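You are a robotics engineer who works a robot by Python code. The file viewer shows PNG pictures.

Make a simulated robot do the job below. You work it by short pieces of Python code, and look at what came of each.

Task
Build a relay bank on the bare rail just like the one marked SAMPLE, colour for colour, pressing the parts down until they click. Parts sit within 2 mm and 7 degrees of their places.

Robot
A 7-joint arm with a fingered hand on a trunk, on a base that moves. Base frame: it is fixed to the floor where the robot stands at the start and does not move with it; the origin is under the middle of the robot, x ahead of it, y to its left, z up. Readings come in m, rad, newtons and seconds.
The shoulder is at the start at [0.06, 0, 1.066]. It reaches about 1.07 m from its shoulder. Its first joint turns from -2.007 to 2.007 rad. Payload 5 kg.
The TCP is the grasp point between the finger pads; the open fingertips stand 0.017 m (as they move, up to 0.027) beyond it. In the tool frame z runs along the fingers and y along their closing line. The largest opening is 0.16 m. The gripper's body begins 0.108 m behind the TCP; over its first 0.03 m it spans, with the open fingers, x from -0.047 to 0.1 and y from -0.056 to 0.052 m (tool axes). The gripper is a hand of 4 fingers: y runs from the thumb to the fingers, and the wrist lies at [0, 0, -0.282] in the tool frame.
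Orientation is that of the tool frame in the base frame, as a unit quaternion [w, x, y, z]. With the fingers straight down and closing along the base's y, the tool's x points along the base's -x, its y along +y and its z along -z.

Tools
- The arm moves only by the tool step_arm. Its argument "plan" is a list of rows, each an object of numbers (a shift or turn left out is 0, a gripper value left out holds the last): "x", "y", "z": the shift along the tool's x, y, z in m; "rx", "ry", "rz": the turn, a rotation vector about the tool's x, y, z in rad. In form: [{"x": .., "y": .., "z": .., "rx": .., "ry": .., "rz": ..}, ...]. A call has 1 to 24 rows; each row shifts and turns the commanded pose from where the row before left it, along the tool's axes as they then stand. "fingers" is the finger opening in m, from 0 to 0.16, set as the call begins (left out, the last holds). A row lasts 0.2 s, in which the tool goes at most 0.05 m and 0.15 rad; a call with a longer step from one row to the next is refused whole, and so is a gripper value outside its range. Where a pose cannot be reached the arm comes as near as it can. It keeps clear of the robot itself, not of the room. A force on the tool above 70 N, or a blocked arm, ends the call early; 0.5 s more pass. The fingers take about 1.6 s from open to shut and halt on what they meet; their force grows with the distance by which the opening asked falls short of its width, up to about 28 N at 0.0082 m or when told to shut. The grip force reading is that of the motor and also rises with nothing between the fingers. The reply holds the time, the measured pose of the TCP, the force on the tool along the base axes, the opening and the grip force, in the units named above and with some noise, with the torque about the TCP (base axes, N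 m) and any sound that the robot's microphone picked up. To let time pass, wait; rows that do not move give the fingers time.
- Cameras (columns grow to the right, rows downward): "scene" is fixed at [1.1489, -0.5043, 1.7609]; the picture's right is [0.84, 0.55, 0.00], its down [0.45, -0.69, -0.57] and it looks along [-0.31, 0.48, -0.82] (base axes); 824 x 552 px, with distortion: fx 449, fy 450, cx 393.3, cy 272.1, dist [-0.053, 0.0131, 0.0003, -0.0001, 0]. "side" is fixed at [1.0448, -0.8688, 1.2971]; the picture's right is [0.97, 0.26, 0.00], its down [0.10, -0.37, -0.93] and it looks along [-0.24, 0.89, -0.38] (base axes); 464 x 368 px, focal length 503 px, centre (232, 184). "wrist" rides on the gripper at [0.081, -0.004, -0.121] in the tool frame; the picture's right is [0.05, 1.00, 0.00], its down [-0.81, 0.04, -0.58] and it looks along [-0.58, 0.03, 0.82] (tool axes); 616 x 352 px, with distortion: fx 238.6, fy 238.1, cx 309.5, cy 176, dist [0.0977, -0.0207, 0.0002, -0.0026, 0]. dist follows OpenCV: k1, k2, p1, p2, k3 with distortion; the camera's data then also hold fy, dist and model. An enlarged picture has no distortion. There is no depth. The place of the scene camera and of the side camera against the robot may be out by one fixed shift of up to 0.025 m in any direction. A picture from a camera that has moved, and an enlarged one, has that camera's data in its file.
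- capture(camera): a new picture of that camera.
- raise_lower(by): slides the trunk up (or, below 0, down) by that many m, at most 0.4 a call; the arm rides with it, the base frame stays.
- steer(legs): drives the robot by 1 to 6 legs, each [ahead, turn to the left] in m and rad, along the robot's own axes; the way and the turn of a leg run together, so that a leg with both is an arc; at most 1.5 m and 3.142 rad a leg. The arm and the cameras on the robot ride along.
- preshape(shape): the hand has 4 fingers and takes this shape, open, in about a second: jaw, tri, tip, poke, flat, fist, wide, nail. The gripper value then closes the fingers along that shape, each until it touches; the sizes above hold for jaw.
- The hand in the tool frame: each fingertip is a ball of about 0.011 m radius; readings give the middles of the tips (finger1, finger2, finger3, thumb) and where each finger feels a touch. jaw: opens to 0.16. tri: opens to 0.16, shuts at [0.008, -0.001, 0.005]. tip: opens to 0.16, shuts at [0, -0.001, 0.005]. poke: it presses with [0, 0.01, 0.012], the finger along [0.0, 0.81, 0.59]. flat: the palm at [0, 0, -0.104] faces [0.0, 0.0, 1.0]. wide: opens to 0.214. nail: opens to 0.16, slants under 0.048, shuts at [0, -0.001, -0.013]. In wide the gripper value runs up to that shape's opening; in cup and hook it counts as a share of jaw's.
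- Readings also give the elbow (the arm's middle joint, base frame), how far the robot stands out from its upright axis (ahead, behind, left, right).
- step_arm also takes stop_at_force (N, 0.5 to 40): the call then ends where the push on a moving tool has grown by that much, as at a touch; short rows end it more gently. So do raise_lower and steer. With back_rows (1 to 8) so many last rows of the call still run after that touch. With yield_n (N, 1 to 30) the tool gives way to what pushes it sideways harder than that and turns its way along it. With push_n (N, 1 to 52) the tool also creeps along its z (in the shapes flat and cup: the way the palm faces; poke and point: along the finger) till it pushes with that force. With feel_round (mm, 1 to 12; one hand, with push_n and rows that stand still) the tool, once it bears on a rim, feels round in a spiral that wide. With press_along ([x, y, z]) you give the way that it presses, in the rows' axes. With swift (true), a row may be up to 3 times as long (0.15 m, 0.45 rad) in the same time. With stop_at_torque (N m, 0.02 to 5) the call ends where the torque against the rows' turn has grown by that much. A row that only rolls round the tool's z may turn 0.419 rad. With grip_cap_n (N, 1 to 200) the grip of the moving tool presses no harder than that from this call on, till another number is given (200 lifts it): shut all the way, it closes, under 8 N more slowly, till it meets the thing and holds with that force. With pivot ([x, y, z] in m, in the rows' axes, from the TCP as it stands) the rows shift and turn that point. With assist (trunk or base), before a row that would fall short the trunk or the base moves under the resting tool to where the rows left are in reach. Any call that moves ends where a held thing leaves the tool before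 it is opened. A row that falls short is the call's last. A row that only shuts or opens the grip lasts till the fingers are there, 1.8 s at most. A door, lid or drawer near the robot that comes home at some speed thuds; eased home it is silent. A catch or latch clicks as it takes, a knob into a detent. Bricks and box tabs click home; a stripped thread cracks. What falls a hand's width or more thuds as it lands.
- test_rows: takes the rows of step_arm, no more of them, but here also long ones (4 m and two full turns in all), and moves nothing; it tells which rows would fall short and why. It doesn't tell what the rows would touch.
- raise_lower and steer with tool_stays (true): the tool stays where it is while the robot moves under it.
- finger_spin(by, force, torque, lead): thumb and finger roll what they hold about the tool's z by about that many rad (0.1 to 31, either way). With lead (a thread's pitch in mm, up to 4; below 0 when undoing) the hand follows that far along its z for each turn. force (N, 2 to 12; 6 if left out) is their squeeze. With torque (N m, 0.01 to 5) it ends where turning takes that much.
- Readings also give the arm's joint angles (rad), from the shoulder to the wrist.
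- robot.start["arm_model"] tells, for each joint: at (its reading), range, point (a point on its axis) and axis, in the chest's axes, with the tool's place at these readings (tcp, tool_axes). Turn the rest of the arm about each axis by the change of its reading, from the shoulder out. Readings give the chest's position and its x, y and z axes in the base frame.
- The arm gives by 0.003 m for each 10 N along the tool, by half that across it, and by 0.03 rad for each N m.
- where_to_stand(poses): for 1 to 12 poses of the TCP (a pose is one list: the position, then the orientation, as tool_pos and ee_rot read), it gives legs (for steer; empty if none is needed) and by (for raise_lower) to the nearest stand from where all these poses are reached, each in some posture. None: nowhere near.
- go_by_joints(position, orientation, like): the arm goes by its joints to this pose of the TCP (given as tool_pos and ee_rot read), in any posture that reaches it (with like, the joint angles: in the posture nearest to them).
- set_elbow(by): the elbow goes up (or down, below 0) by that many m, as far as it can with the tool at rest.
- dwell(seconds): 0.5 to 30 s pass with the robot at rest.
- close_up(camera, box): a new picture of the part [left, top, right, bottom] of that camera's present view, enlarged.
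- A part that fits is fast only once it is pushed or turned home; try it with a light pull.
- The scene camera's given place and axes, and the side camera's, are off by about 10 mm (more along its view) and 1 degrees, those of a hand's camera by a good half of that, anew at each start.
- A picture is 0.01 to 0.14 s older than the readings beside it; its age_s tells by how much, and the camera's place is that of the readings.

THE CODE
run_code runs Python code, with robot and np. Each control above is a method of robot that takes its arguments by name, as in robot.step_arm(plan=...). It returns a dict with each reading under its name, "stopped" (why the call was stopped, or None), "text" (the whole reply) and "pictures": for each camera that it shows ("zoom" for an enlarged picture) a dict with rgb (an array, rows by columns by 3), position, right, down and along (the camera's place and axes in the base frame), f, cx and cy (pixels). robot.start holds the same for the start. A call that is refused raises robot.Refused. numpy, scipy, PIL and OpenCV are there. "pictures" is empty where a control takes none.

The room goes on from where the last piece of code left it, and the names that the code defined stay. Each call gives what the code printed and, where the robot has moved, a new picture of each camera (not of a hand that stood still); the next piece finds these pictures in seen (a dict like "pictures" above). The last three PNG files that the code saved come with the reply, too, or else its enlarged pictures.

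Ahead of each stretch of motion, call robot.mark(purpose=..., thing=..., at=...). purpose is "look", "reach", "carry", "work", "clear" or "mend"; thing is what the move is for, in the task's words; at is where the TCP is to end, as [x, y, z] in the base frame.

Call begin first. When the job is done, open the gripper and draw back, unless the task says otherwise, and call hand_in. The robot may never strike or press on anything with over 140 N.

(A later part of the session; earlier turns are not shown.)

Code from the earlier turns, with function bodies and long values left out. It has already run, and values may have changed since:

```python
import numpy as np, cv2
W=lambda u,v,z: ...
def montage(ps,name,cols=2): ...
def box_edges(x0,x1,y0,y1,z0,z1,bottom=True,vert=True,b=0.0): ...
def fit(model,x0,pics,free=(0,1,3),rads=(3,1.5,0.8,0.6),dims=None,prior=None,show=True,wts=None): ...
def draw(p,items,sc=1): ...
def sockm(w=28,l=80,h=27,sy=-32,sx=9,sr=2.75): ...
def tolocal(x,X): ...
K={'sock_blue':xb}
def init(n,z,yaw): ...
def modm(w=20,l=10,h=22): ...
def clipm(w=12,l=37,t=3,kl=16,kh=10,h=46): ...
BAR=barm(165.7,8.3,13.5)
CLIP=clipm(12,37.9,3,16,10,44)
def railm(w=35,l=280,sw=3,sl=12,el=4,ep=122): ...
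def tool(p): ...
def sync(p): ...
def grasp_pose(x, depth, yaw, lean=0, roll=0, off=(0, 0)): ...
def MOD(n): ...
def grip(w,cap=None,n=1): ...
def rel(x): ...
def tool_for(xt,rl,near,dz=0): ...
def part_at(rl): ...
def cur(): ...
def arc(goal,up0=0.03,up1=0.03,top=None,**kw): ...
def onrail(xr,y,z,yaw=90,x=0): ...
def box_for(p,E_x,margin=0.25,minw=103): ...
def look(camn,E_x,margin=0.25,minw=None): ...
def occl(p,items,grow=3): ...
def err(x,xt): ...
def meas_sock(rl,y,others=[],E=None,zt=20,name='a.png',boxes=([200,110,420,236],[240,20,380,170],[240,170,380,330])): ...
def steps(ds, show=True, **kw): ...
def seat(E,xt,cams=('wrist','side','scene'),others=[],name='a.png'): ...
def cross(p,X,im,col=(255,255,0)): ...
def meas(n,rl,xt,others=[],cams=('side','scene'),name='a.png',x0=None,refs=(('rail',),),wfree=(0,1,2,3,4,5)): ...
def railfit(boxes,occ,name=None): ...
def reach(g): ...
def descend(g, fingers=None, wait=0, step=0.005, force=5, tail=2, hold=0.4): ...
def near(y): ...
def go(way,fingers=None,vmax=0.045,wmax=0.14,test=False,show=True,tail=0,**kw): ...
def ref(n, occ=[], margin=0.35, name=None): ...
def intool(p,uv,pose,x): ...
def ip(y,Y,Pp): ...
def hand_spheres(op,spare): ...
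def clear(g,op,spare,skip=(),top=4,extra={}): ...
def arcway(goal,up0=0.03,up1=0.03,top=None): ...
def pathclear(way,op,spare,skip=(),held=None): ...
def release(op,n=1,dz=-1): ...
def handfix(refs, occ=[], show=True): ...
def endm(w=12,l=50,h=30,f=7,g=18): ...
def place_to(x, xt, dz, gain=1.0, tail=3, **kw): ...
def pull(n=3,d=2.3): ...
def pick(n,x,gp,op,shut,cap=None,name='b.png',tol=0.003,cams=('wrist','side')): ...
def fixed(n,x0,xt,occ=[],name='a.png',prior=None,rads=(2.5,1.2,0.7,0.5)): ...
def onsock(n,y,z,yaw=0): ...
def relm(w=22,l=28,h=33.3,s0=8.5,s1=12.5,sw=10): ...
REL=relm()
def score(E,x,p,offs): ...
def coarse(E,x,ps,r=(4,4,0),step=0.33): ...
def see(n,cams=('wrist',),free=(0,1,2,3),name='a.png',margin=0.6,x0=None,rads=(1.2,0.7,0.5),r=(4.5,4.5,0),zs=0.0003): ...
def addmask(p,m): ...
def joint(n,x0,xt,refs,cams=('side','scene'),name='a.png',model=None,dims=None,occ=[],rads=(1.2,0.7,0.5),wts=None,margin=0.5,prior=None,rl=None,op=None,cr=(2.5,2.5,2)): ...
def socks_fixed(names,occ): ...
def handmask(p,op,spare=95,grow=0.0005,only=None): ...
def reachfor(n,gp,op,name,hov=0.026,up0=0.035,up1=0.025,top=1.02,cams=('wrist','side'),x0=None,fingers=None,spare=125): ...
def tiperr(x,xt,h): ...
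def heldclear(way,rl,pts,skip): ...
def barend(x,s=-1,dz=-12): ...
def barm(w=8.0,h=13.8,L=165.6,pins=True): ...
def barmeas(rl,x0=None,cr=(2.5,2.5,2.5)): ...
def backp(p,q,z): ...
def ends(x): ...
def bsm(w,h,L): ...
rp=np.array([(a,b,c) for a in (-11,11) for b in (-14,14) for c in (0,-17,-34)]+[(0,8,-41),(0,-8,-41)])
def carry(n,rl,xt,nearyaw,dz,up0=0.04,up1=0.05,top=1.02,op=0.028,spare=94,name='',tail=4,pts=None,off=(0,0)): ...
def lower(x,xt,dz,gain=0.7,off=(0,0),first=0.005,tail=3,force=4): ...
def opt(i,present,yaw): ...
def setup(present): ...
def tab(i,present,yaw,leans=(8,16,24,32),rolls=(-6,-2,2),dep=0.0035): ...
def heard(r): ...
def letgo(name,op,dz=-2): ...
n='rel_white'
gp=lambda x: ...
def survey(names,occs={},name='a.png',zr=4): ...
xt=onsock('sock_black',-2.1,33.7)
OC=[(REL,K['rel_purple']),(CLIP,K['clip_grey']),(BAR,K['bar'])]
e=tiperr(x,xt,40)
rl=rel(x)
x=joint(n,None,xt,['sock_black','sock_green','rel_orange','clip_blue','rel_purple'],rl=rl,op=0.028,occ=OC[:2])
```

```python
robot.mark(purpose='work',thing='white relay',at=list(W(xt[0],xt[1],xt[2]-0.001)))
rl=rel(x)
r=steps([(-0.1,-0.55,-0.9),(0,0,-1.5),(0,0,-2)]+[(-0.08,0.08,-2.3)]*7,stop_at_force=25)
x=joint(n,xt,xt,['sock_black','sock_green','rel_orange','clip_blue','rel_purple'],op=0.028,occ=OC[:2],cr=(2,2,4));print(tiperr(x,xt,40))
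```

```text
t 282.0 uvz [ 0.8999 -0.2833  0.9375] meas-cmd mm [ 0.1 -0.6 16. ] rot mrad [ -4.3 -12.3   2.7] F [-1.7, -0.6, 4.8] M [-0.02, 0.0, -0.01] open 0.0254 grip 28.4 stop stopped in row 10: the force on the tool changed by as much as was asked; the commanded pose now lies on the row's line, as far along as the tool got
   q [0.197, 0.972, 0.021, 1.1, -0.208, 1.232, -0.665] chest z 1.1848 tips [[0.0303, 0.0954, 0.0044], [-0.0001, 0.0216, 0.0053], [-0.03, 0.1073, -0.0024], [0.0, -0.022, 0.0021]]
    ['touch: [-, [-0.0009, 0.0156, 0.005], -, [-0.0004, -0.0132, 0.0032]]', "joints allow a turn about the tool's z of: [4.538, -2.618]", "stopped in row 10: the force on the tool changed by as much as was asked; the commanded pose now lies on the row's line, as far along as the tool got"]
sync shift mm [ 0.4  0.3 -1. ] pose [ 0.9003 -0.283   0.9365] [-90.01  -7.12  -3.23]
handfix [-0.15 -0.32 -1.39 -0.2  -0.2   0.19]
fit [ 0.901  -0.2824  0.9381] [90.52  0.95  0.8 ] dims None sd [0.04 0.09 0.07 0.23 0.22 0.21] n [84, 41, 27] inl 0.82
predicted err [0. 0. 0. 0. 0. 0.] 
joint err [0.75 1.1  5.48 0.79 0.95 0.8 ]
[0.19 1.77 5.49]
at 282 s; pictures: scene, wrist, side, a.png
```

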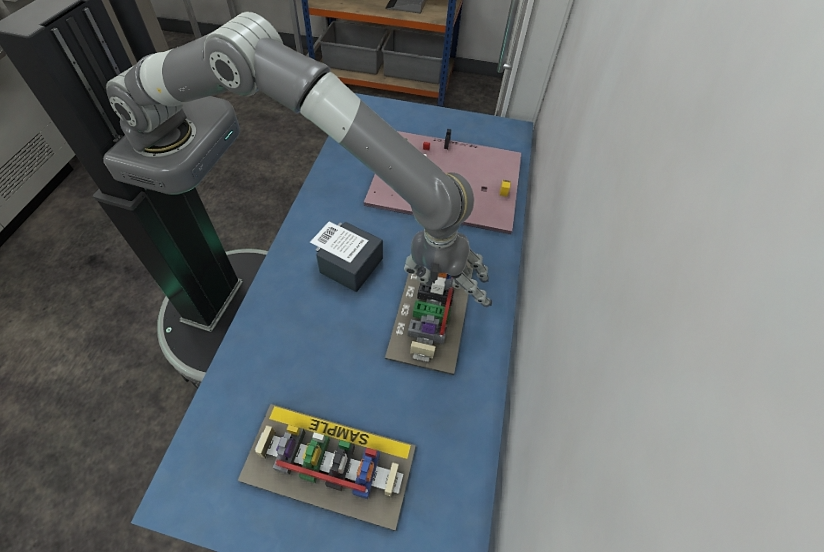

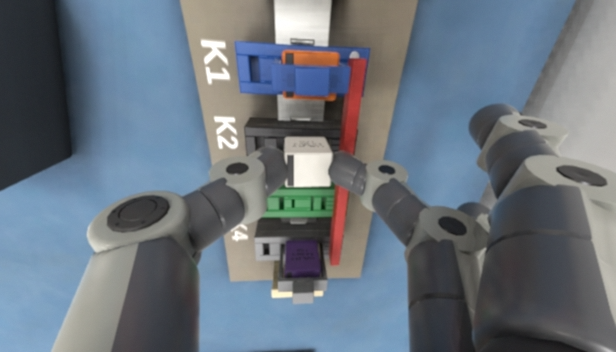

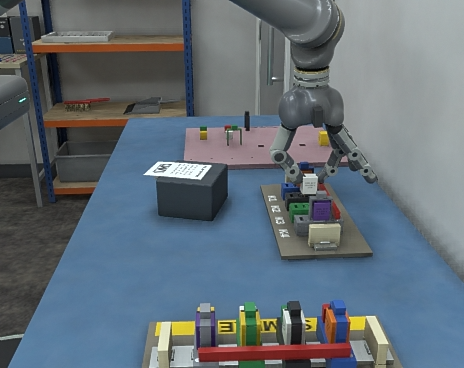

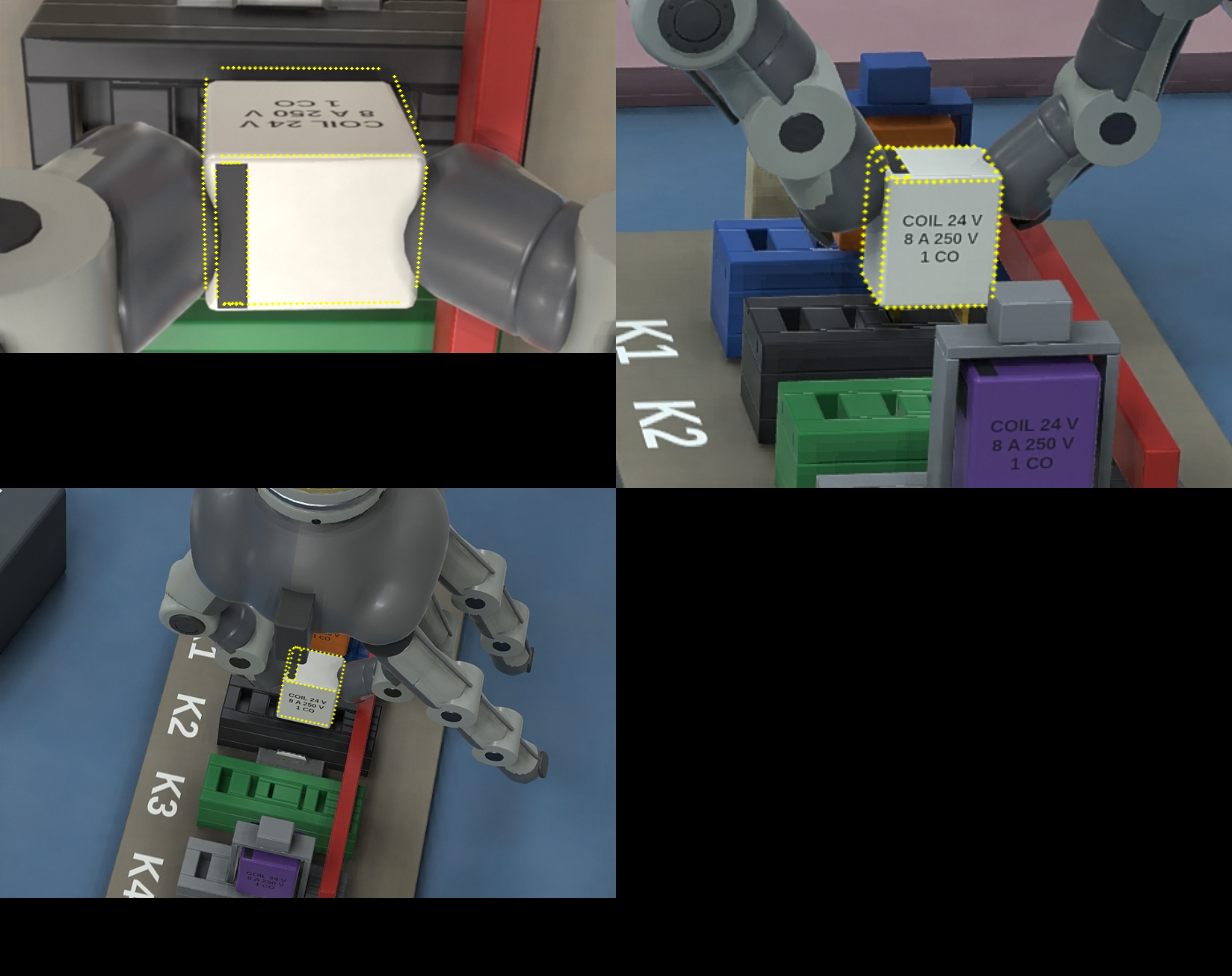

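```python
x0=xt+np.array([0.0007,0.0005,0.0065,0.5,0.3,0.8])
x=joint(n,x0,xt,['sock_black','sock_green','rel_orange','clip_blue','rel_purple'],op=0.028,occ=OC[:2],cr=(1.5,1.5,1.5));print(tiperr(x,xt,40))
xb_=np.r_[np.array(K['sock_black'][:3])+[0.002,0,0.003],90,0,0]
pz=[look(c,[(box_edges(-14,14,-22,22,-6,8),xb_)],0.1,minw=30) for c in ('side','scene','wrist')]
montage([q['rgb'] for q in pz],'b.png')
```

```text
sync shift mm [-0.1 -0.2 -1.5] pose [ 0.9003 -0.283   0.9365] [-90.01  -7.12  -3.23]
handfix [-0.12 -0.24 -1.74 -0.19  0.09  0.13]
fit [ 0.901  -0.2829  0.9387] [90.29 -2.    1.21] dims None sd [0.03 0.06 0.07 0.18 0.17 0.15] n [97, 43, 31] inl 0.94
predicted err [0.7 0.5 6.5 0.5 0.3 0.8] 
joint err [ 0.75  0.59  6.08  0.56 -2.    1.21]
[-0.1  -0.81  6.11]
at 282 s; pictures: a.png, b.png
```

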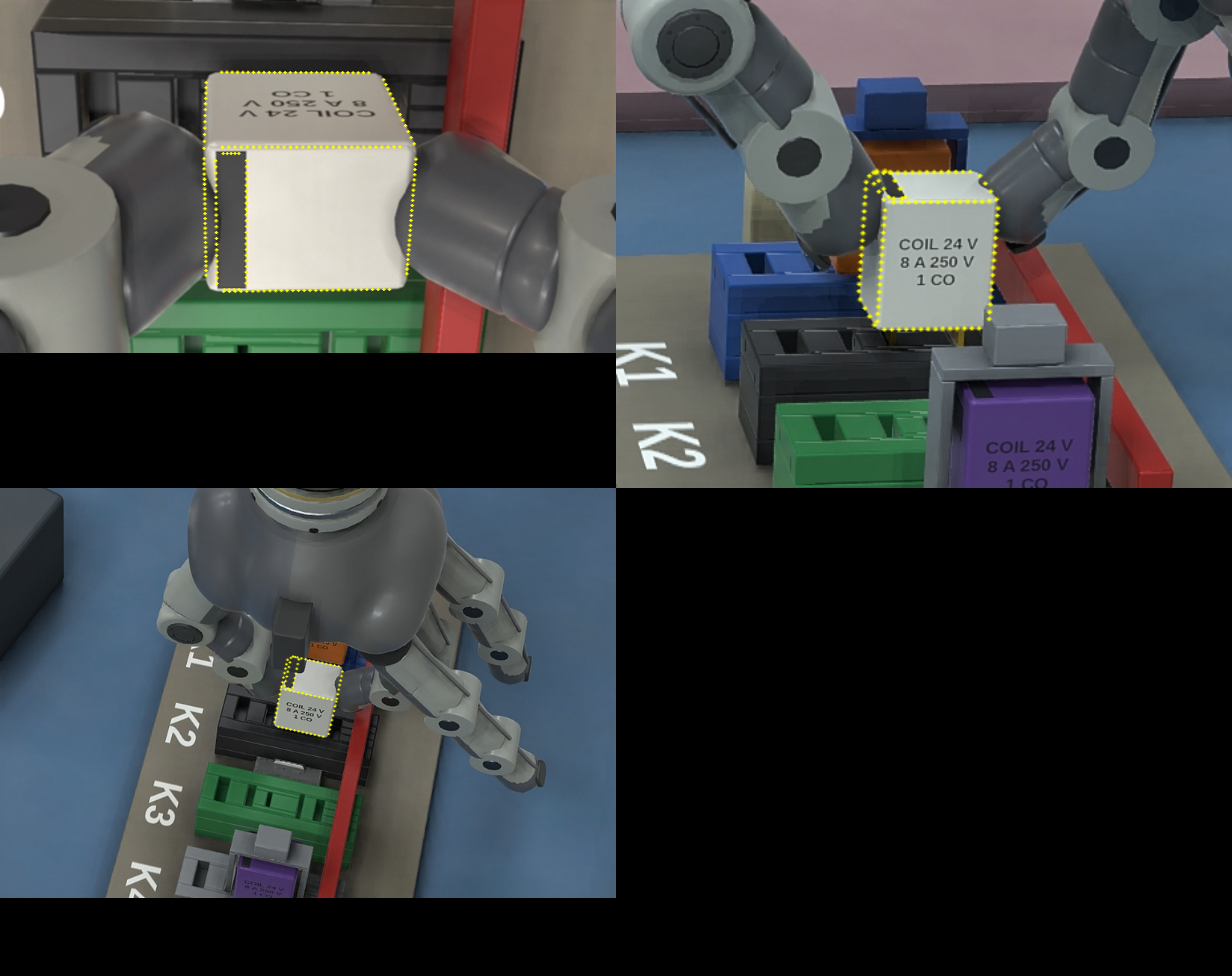

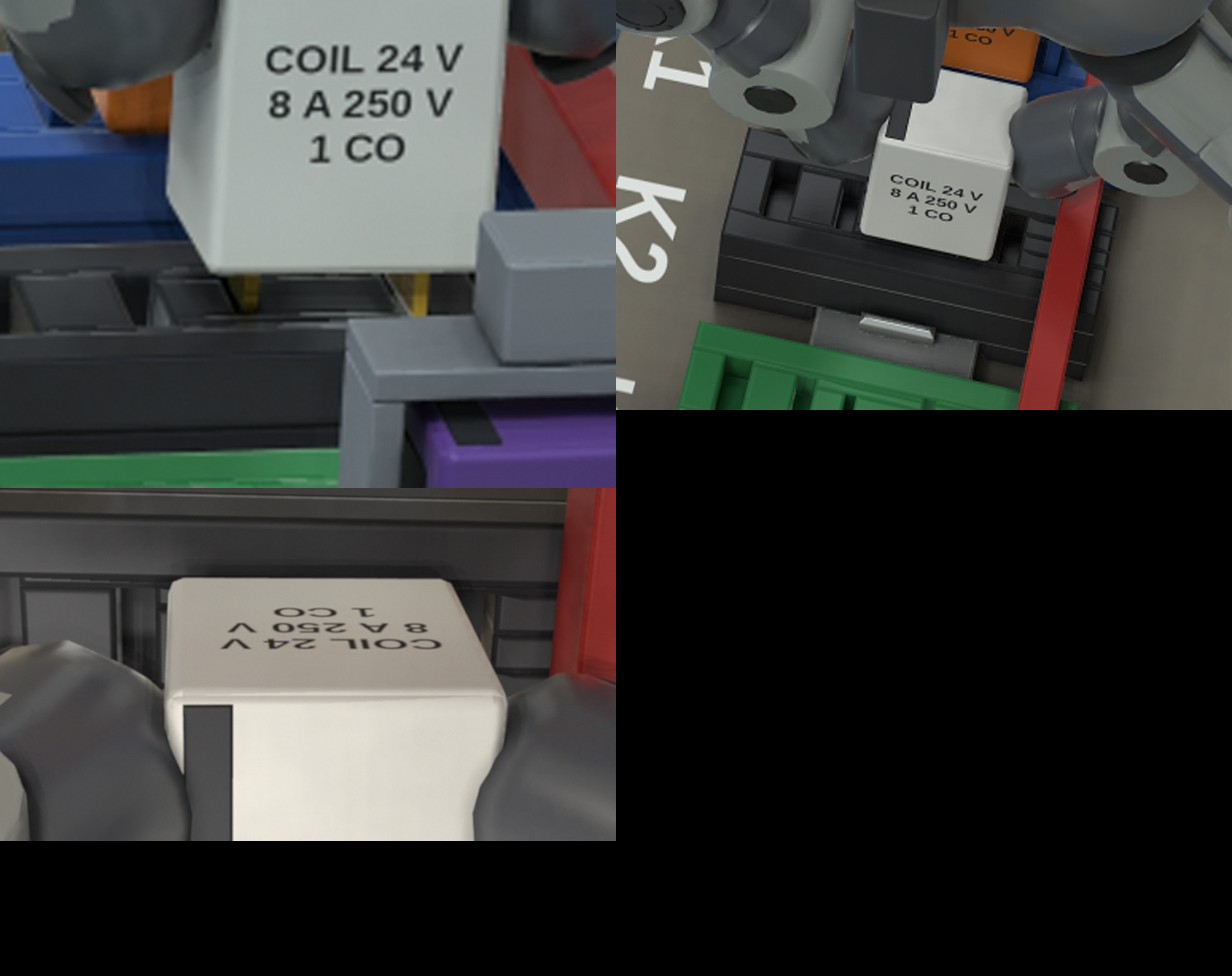

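```python
robot.mark(purpose='mend',thing='white relay',at=list(W(xt[0],xt[1],xt[2]-0.001)))
rl=place_to(x,xt+np.array([0,0,0,0,0,0]),0.0105,gain=0.9,tail=3)
RF=['sock_black','sock_green','rel_orange','clip_blue','rel_purple']
x=joint(n,None,xt,RF,rl=rl,op=0.028,occ=OC[:2],cr=(1.5,1.5,2));print(tiperr(x,xt,40))
```

```text
t 283.3 uvz [ 0.9001 -0.2862  0.9378] meas-cmd mm [ 0.5 -2.9 -4.9] rot mrad [ 2.6  9.  -7.6] F [1.6, -0.1, -0.2] M [-0.02, -0.06, 0.01] open 0.0251 grip 28.1 stop None
   q [0.225, 0.967, 0.042, 1.114, -0.178, 1.225, -0.681] chest z 1.185 tips [[0.0303, 0.0954, 0.0044], [-0.0005, 0.0221, 0.0055], [-0.03, 0.1073, -0.0024], [0.0, -0.022, 0.0021]]
    ['mean force: [1.62, 0.53, -0.51]', 'touch: [-, [0.0006, 0.015, 0.0053], -, [0.0003, -0.0128, 0.003]]', "joints allow a turn about the tool's z of: [4.538, -2.618]"]
sync shift mm [-0.1 -1.3 -3.9] pose [ 0.8995 -0.2846  0.9388] [-90.74  -9.17  -4.03]
handfix [ 0.05  0.2  -0.47 -0.14 -0.32  0.15]
fit [ 0.9001 -0.2849  0.9398] [89.55  1.17  0.04] dims None sd [0.03 0.07 0.08 0.18 0.17 0.16] n [101, 44, 33] inl 0.93
predicted err [-0.16 -1.51  7.16 -0.32  0.46  0.41] 
joint err [-0.09 -1.39  7.18 -0.18  1.17  0.04]
[-0.12 -0.57  7.19]
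at 283 s; pictures: scene, wrist, side, a.png
```

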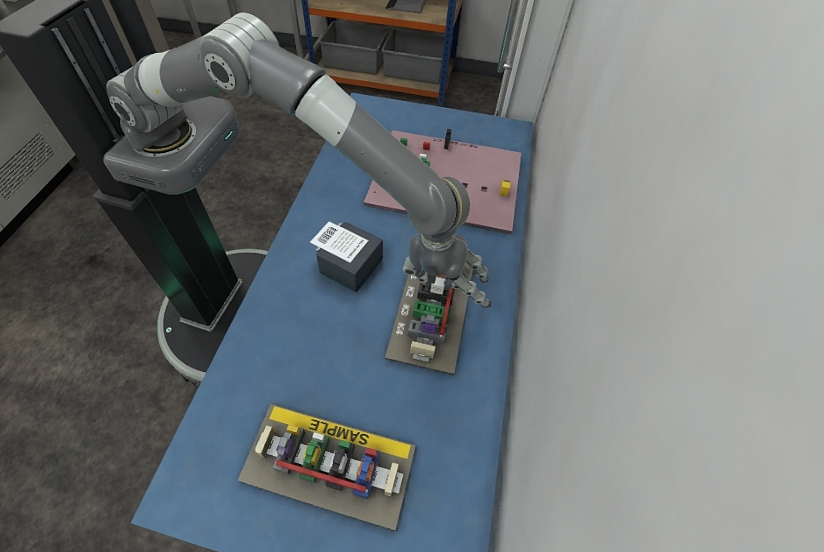

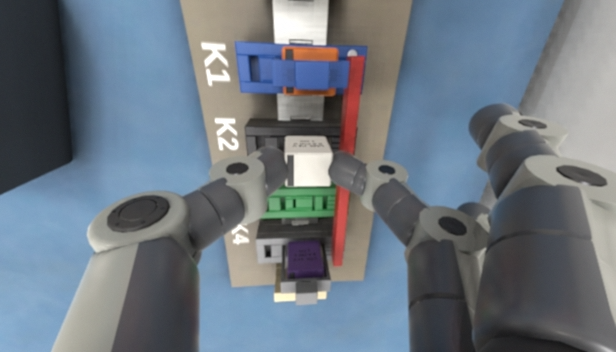

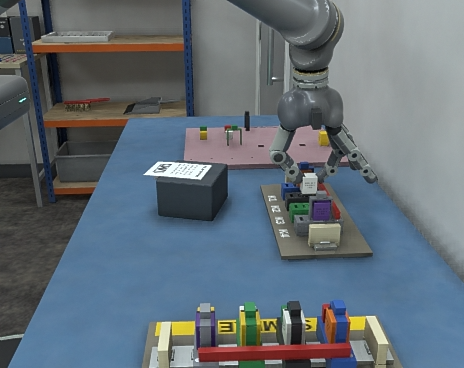

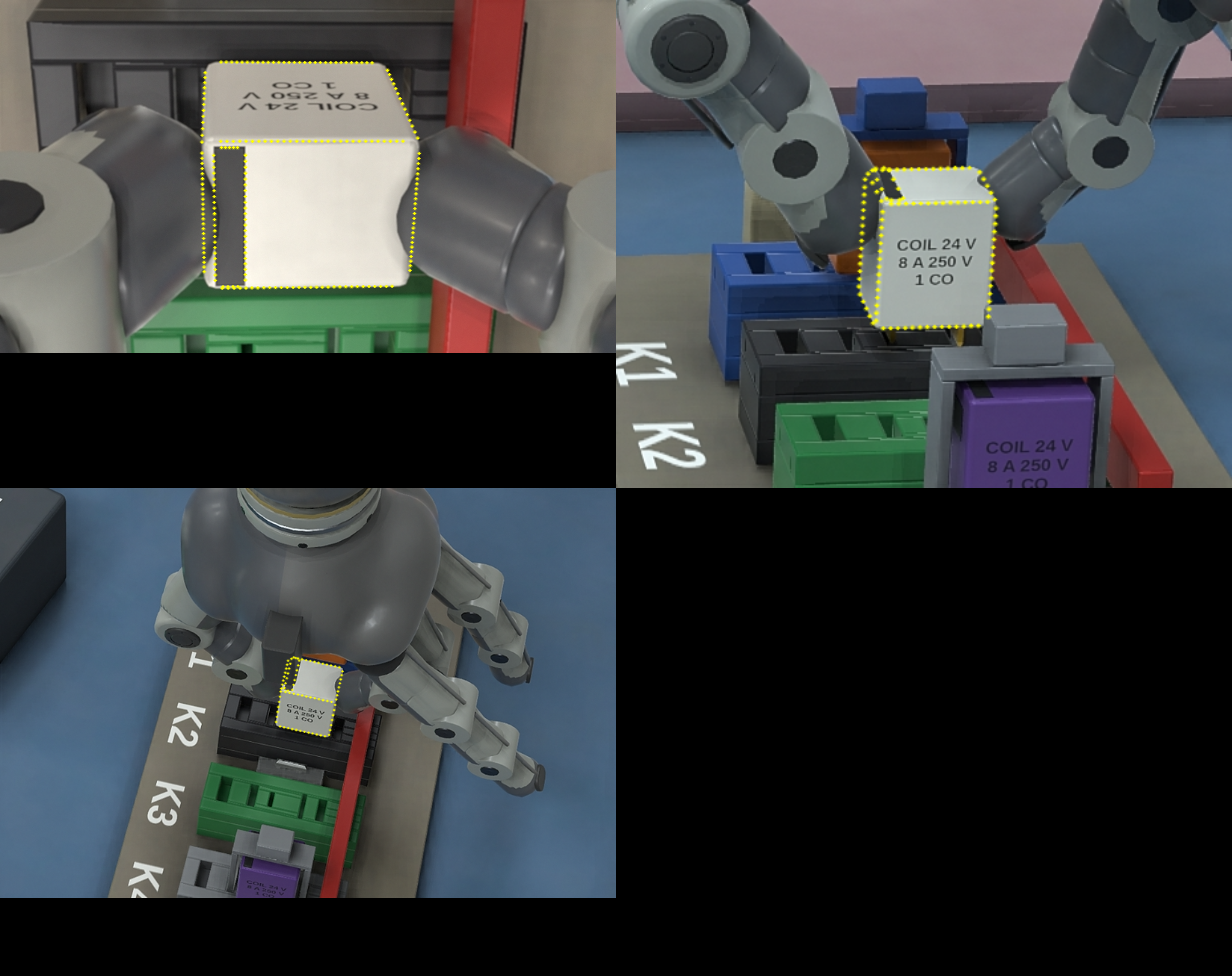

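```python
robot.mark(purpose='work',thing='white relay',at=list(W(xt[0],xt[1],xt[2]-0.001)))
rl=rel(x)
r=steps([(0.4,1.0,-0.5),(0,0.1,-1.2)]+[(-0.08,0.05,-2.0)]*8,stop_at_force=32)
x=joint(n,xt+np.array([0,0,0.003,0,0,0]),xt,RF,op=0.028,occ=OC[:2],cr=(1.5,1.5,4.5));print(tiperr(x,xt,40))
```

```text
t 285.6 uvz [ 0.8991 -0.2848  0.9304] meas-cmd mm [-0.1 -1.5  8.7] rot mrad [-3.  -4.7 -2.5] F [-0.5, 0.5, 18.2] M [0.01, -0.06, -0.01] open 0.0257 grip 28.0 stop None
   q [0.225, 0.979, 0.044, 1.117, -0.169, 1.201, -0.675] chest z 1.186 tips [[0.0303, 0.0954, 0.0044], [0.0004, 0.0218, 0.0052], [-0.03, 0.1073, -0.0024], [0.0, -0.022, 0.0021]]
    ['touch: [-, [0.0004, 0.0158, 0.0045], -, [-0.0002, -0.0133, 0.0034]]', "joints allow a turn about the tool's z of: [4.363, -2.618]", 'heard: snap']
sync shift mm [ 0.  -1.4  9.1] pose [ 0.8992 -0.2847  0.9308] [-90.68  -9.14  -4.34]
handfix [-0.22 -1.29  0.06 -0.21 -0.19  0.07]
fit [ 0.9002 -0.2834  0.9324] [89.49  0.61  0.12] dims None sd [0.03 0.06 0.07 0.18 0.16 0.16] n [100, 40, 35] inl 0.93
predicted err [0. 0. 3. 0. 0. 0.] 
joint err [-0.    0.14 -0.28 -0.24  0.61  0.12]
[-0.09  0.56 -0.28]
at 286 s; pictures: scene, wrist, side, a.png
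```

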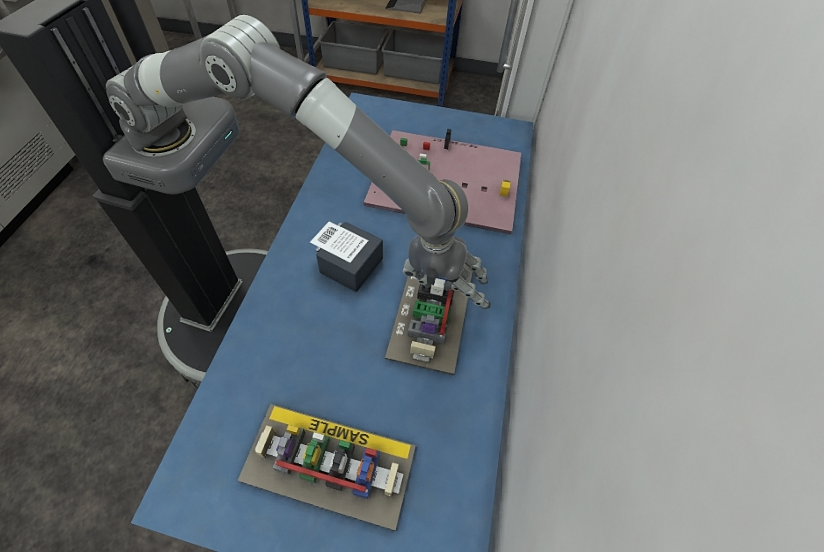

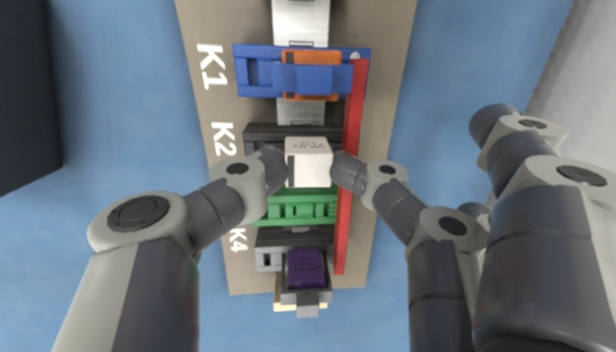

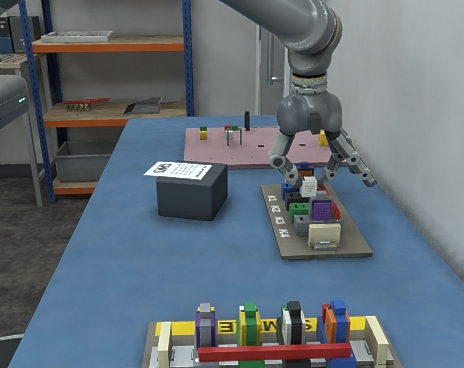

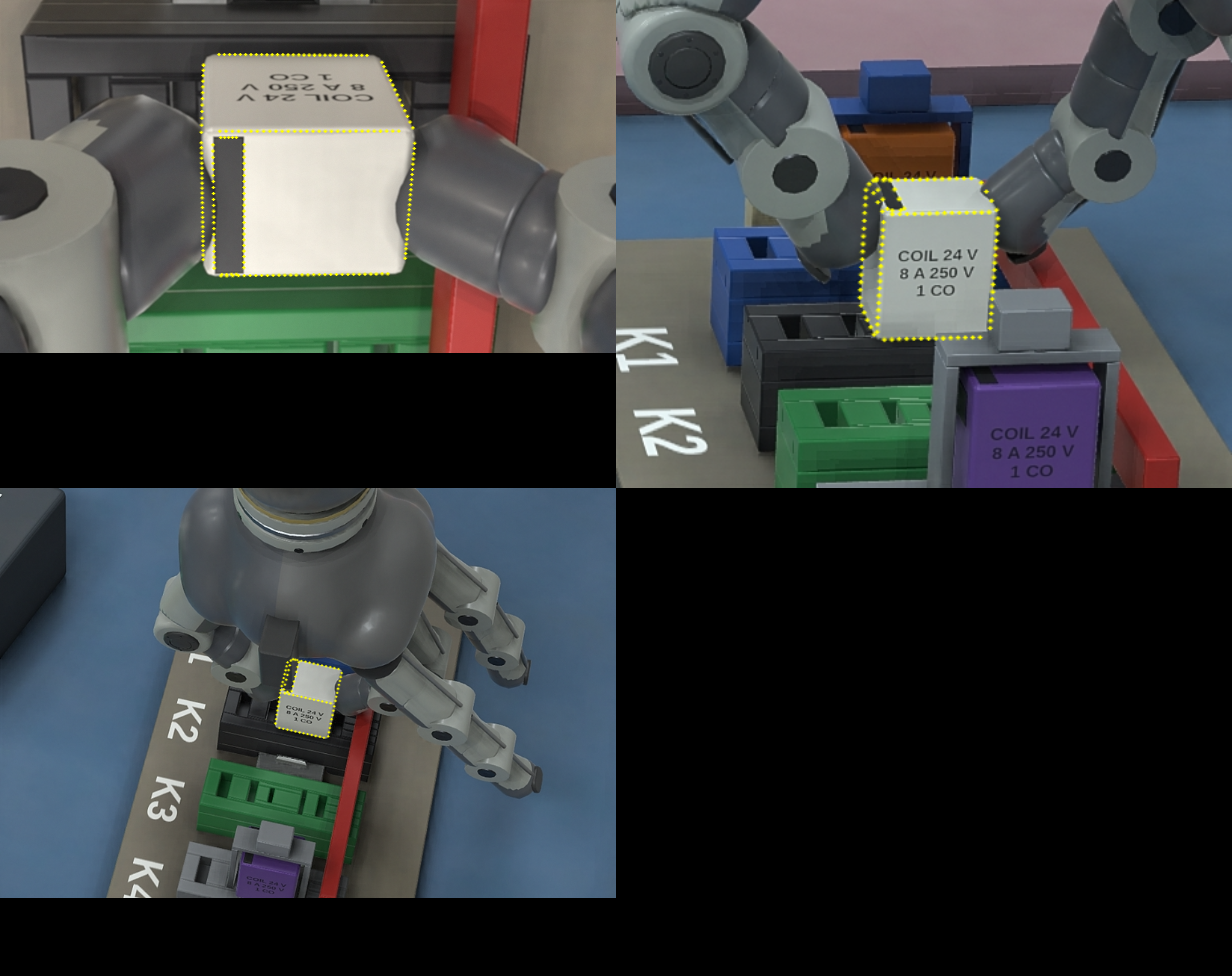

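```python
r=steps([(0.2,-0.1,4.2)]*2+[(0,0,2.2),(0,0,1.8)]+[(0,0,0)]*3)
x=joint(n,x,xt,RF,op=0.028,occ=OC[:2],cr=(1,1,2));K[n]=np.r_[x[:3],89.73,0,0]
n2='rel_yellow';x0=K[n2];xt2=onsock('sock_green',-2.1,33.8)
for lean in (-20,-23,-26):
    g=np.array(grasp_pose(x0,0.0045,x0[3]-180,lean,-3));g2=np.array(grasp_pose(xt2,0.0045,-90.27,lean,-3))
    print(lean,reach(g),reach(g2),reach(g2+[0,0,0.07,0,0,0]),clear(g,0.044,125,skip=(n2,),top=3),clear(g,0.028,94,skip=(n2,),top=2),clear(g2,0.028,94,top=3))
```

```text
t 287.1 uvz [ 0.8995 -0.2849  0.9318] meas-cmd mm [ -0.3  -1.3 -11.4] rot mrad [-6.9  6.3 -3.4] F [-0.1, 0.4, -4.2] M [-0.01, -0.07, 0.01] open 0.0253 grip 27.8 stop None
   q [0.223, 0.976, 0.042, 1.114, -0.175, 1.213, -0.675] chest z 1.1851 tips [[0.0303, 0.0954, 0.0044], [-0.0003, 0.0222, 0.0062], [-0.03, 0.1073, -0.0024], [-0.0001, -0.0222, 0.0025]]
    ['mean force: [0.63, 0.05, -3.99]', 'touch: [-, [0.0002, 0.015, 0.0057], -, [0.0005, -0.0135, 0.0037]]', "joints allow a turn about the tool's z of: [4.538, -2.618]"]
sync shift mm [ -0.2  -0.3 -10.9] pose [ 0.8996 -0.2839  0.9323] [-90.71  -9.18  -4.03]
handfix [-0.25 -0.47  0.31 -0.22 -0.15  0.  ]
fit [ 0.9002 -0.2833  0.9324] [89.51  0.57  0.2 ] dims None sd [0.03 0.06 0.06 0.18 0.16 0.16] n [100, 41, 34] inl 0.96
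predicted err [-0.    0.14 -0.28 -0.24  0.61  0.12] 
joint err [ 0.03  0.18 -0.23 -0.22  0.57  0.2 ]
-20 0.7604 0.7448 0.7492 [(7.0, 'wall', 'cam'), (12.0, 'foam', 'tn'), (22.8, 'table', 'tn')] [(7.0, 'wall', 'cam'), (12.2, 'foam', 'tn')] [(2.1, 'bar', 'f2n'), (12.5, 'sock_green', 'tn'), (27.7, 'rel_purple', 't')]
-23 0.7473 0.7504 0.7543 [(12.0, 'foam', 'tn'), (15.2, 'wall', 'cam'), (22.8, 'table', 'tn')] [(12.3, 'foam', 'tn'), (15.2, 'wall', 'cam')] [(2.1, 'bar', 'f2n'), (12.6, 'sock_green', 'tn'), (27.4, 'rel_purple', 't')]
-26 0.7347 0.7561 0.7593 [(12.1, 'foam', 'tn'), (22.9, 'table', 'tn'), (23.4, 'wall', 'cam')] [(10.7, 'foam', 'f3'), (21.5, 'table', 'f3')] [(2.2, 'bar', 'f2n'), (12.6, 'sock_green', 'tn'), (27.0, 'rel_purple', 't')]
at 287 s; pictures: scene, wrist, side, a.png
```

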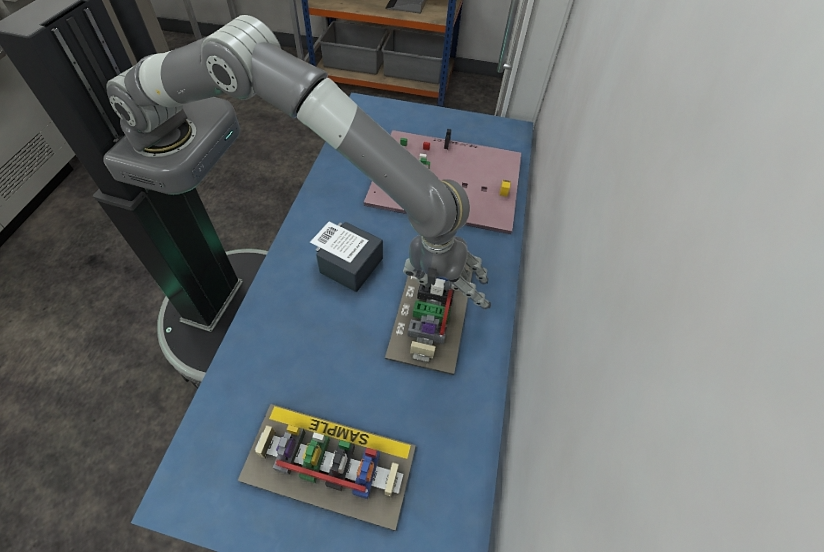

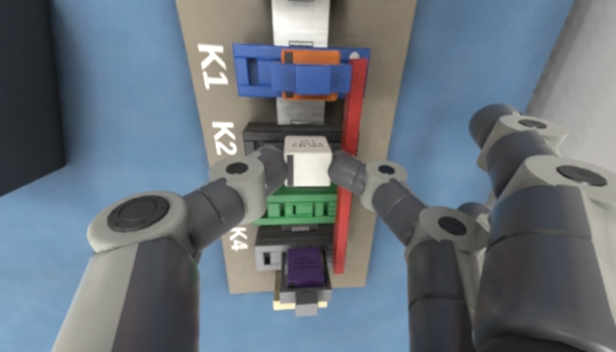

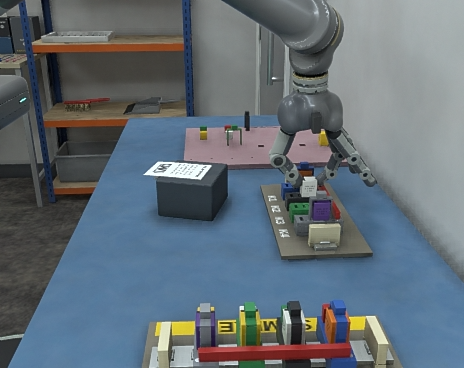

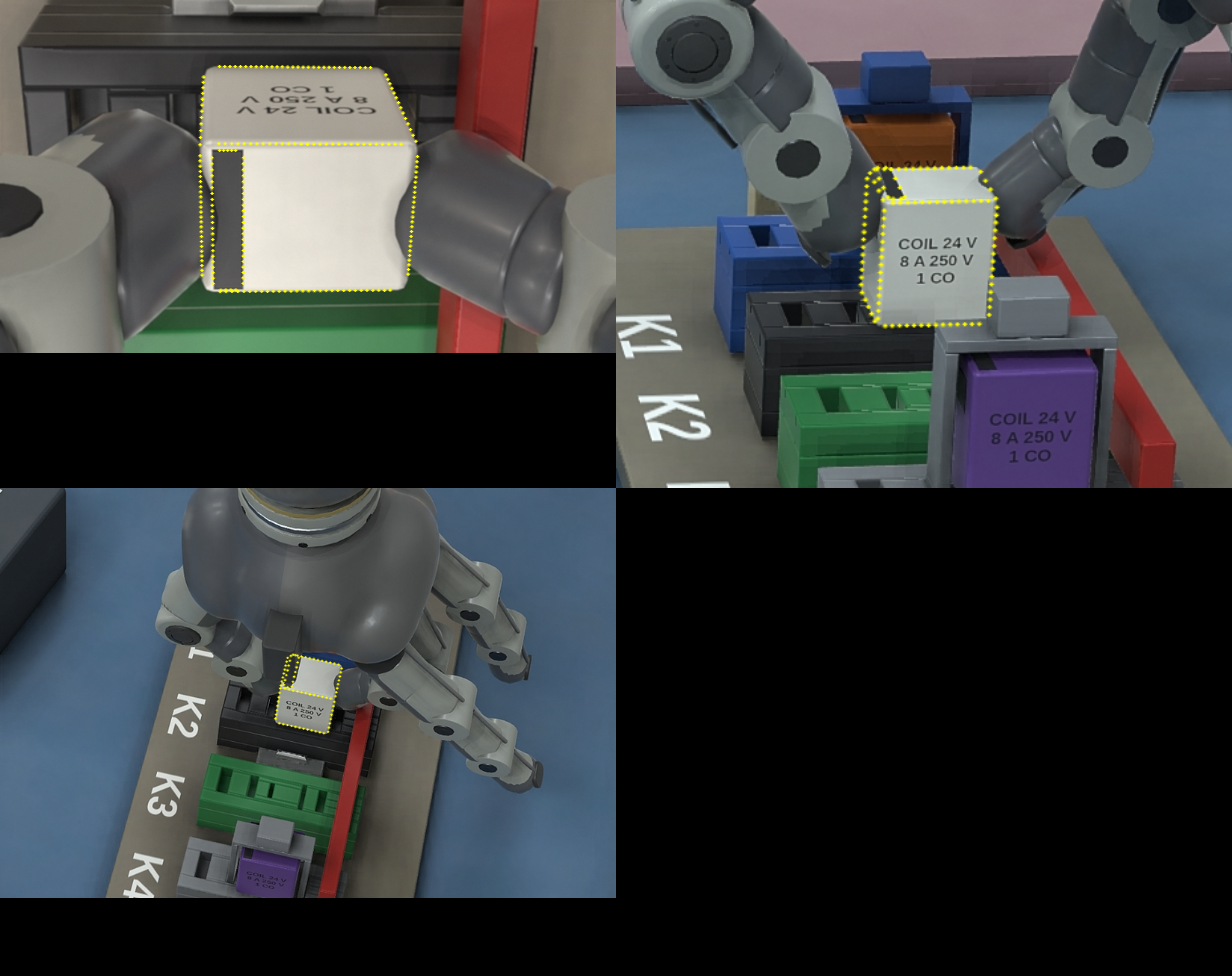

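```python
def letgo(name,op,dz=-3,shift=(0,0)):
    c=cur();robot.mark(purpose='clear',thing=name,at=list(W(c[0],c[1],c[2]+0.035)))
    r=steps([(0,0,dz)],show=False);print('relaxed',heard(r),r['contact_force'])
    r=steps([(shift[0],shift[1],0),(0,0,0)],fingers=op,show=False);print('release',heard(r),r['contact_force'],r['opening'])
    sync(robot.capture(camera='wrist')['pictures']['wrist']);return r
letgo('white relay',0.044)
n='rel_yellow'
gp=lambda x:np.array(grasp_pose(x,0.0045,x[3]-180,-24,-3))
g=gp(K[n]);g[2]+=0.02;g1=g.copy();g1[2]+=0.03;g1[0]-=0.004
a1=cur();a1[2]+=0.05
way=[a1,np.array([0.925,-0.08,1.015,-150,-22,-3]),g1,g]
pc=pathclear(way,0.044,125);print(pc,[reach(q) for q in way]);t=go(way,test=True);print(t[:60])
assert 'every row' in t and pc[0][0]>2
robot.mark(purpose='reach',thing='yellow relay',at=list(W(*gp(K[n])[:3])))
r=go(way,tail=2,vmax=0.04)
x=see(n,('wrist','side'));print(np.round(gp(x)-cur(),4))
```

```text
relaxed [] [-0.5, 0.3, 0.6]
release [] [0.6, -0.2, -1.0] 0.0436
sync shift mm [-0.8 -0.6  1.1] pose [ 0.899  -0.284   0.9301] [-90.78  -9.21  -3.84]
[(6.4, 'bar', 'f2n'), (7.1, 'rel_white', 'f2'), (12.3, 'rel_yellow', 't'), (14.8, 'sock_black', 'tn'), (17.9, 'wall', 'cam')] [0.7076, 0.6298, 0.7396, 0.7428]
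every row is in reach
fingertips at the last pose, as now be
t 292.9 uvz [1.0183 0.0963 0.9264] meas-cmd mm [-0.2 -0.6 -1. ] rot mrad [ 0.6 -1.6  3.3] F [-0.1, 0.0, 0.0] M [0.03, 0.01, 0.0] open 0.0436 grip 0.1 stop None
   q [-0.634, 1.192, -0.534, 0.866, 0.145, 0.916, 1.55] chest z 1.1852 tips [[0.0301, 0.1254, -0.0148], [-0.0003, 0.0316, 0.0059], [-0.0301, 0.1225, -0.0135], [0.0004, -0.0352, 0.0038]]
    ['mean force: [-0.02, 0.38, 0.23]', "joints allow a turn about the tool's z of: [1.745, -4.887]"]
sync shift mm [-1.9 -1.1 -0.9] pose [1.0166 0.0958 0.9265] [-180.09  -24.16   -3.19]
fit [1.0206 0.0968 0.908 ] [-0.24  0.    0.  ] dims None sd [0.04 0.02 0.2  0.12] n [109] inl 0.9
rel_yellow moved [-0.04 -0.98  0.74  0.06  0.    0.  ]
[ 0.0019  0.0001 -0.0184 -0.1494  0.1583  0.1855]
at 293 s; pictures: scene, wrist, side, a.png
```

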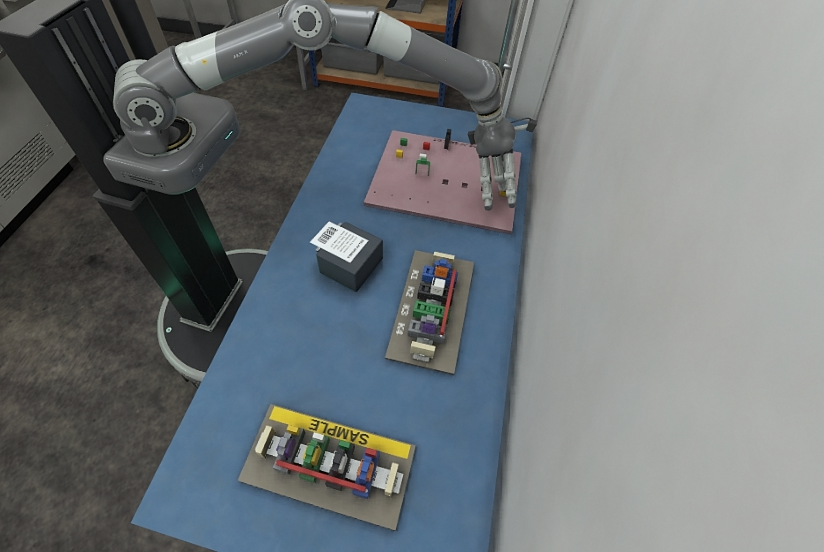

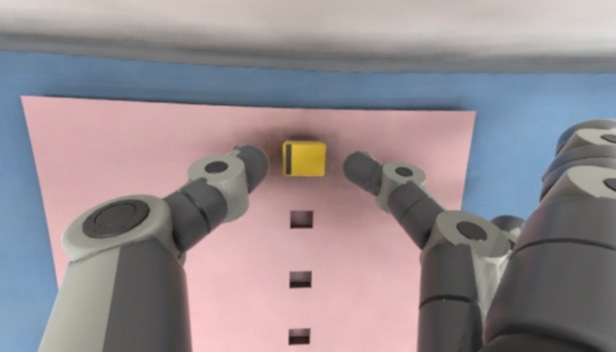

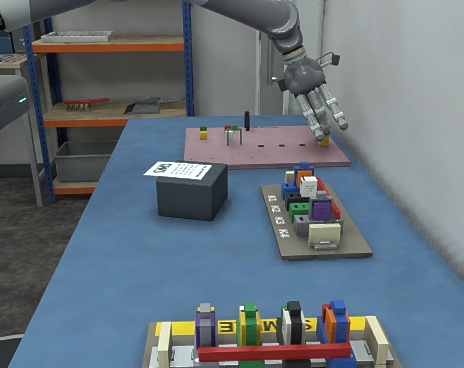

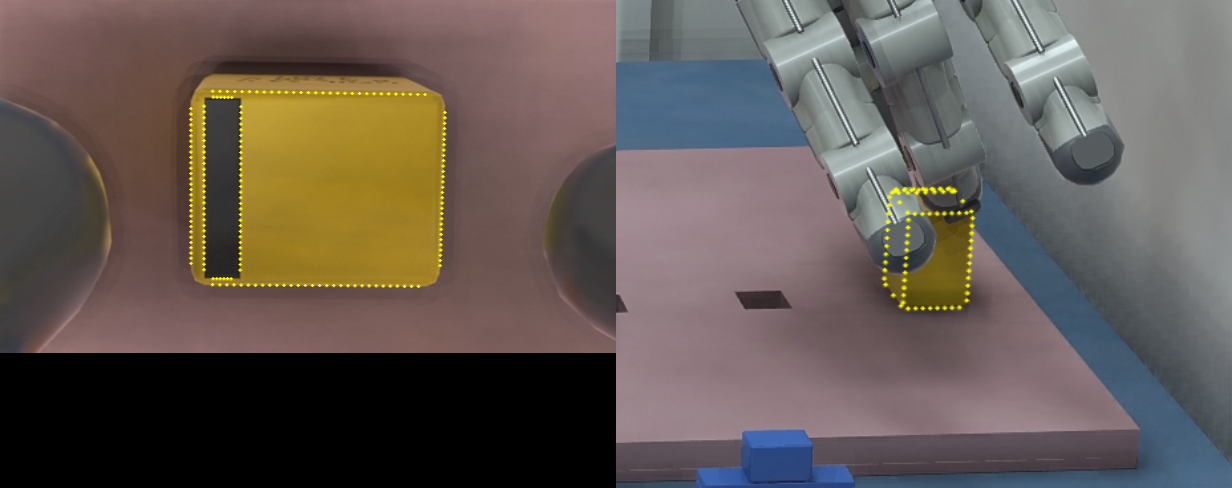

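```python
x[2]=0.9074
x,rl=pick(n,x,gp,0.044,0.015)
```

```text
t 294.2 uvz [1.0202 0.0966 0.9064] meas-cmd mm [ 1.7  0.7 -1.1] rot mrad [ 0.9 -3.6  2.2] F [0.4, 0.0, 0.0] M [0.03, 0.02, -0.01] open 0.0436 grip 0.1 stop None
   q [-0.627, 1.227, -0.529, 0.846, 0.154, 0.895, 1.562] chest z 1.1852 tips [[0.0301, 0.1254, -0.0148], [-0.0003, 0.0316, 0.0059], [-0.0301, 0.1225, -0.0135], [0.0004, -0.0352, 0.0038]]
    ['mean force: [0.36, 0.13, -0.05]', "joints allow a turn about the tool's z of: [1.745, -5.061]"]
sync shift mm [ 1.1  1.2 -0.9] pose [1.0196 0.0971 0.9066] [-180.2   -24.24   -3.09]
fit [1.0213 0.0977 0.9072] [-0.37  0.    0.  ] dims None sd [0.04 0.02 0.15 0.12] n [108] inl 0.81
rel_yellow moved [ 0.78  0.94 -0.1  -0.13  0.    0.  ]
to go [-0.0003 -0.0003  0.0007 -0.1651  0.2386  0.0882]
t 295.9 uvz [1.0205 0.0958 0.9086] meas-cmd mm [ 1.2 -1.   1.3] rot mrad [0.9 0.8 2.2] F [0.6, 0.0, 0.7] M [0.02, 0.03, -0.02] open 0.0247 grip 27.9 stop None
   q [-0.625, 1.225, -0.529, 0.846, 0.152, 0.897, 1.559] chest z 1.1852 tips [[0.0304, 0.1003, 0.0024], [-0.0002, 0.0209, 0.0051], [-0.0297, 0.1012, 0.0022], [0.0003, -0.0221, 0.0031]]
    ['mean force: [0.05, 0.03, -0.16]', 'touch: [-, [0.0002, 0.014, 0.0044], -, [0.0004, -0.0146, 0.0047]]', "joints allow a turn about the tool's z of: [1.745, -4.887]"]
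sync shift mm [ 1.7 -0.4  0.9] pose [1.021  0.0964 0.9082] [-180.04  -24.26   -3.01]
fit [1.0215 0.0966 0.9074] [ 0.18 -0.12  4.51] dims None sd [0.19 0.02 0.36 0.19 0.8  3.23] n [95] inl 0.84
rel_yellow moved [ 0.19 -1.13  0.16  0.55 -0.12  4.51]
(array([ 0.0002, -0.0003,  0.001 ]), array([[ 0.8766, -0.0044,  0.4812],
       [-0.0291, -0.9986,  0.0439],
       [ 0.4804, -0.0524, -0.8755]]))
at 296 s; pictures: scene, wrist, side, b.png
```

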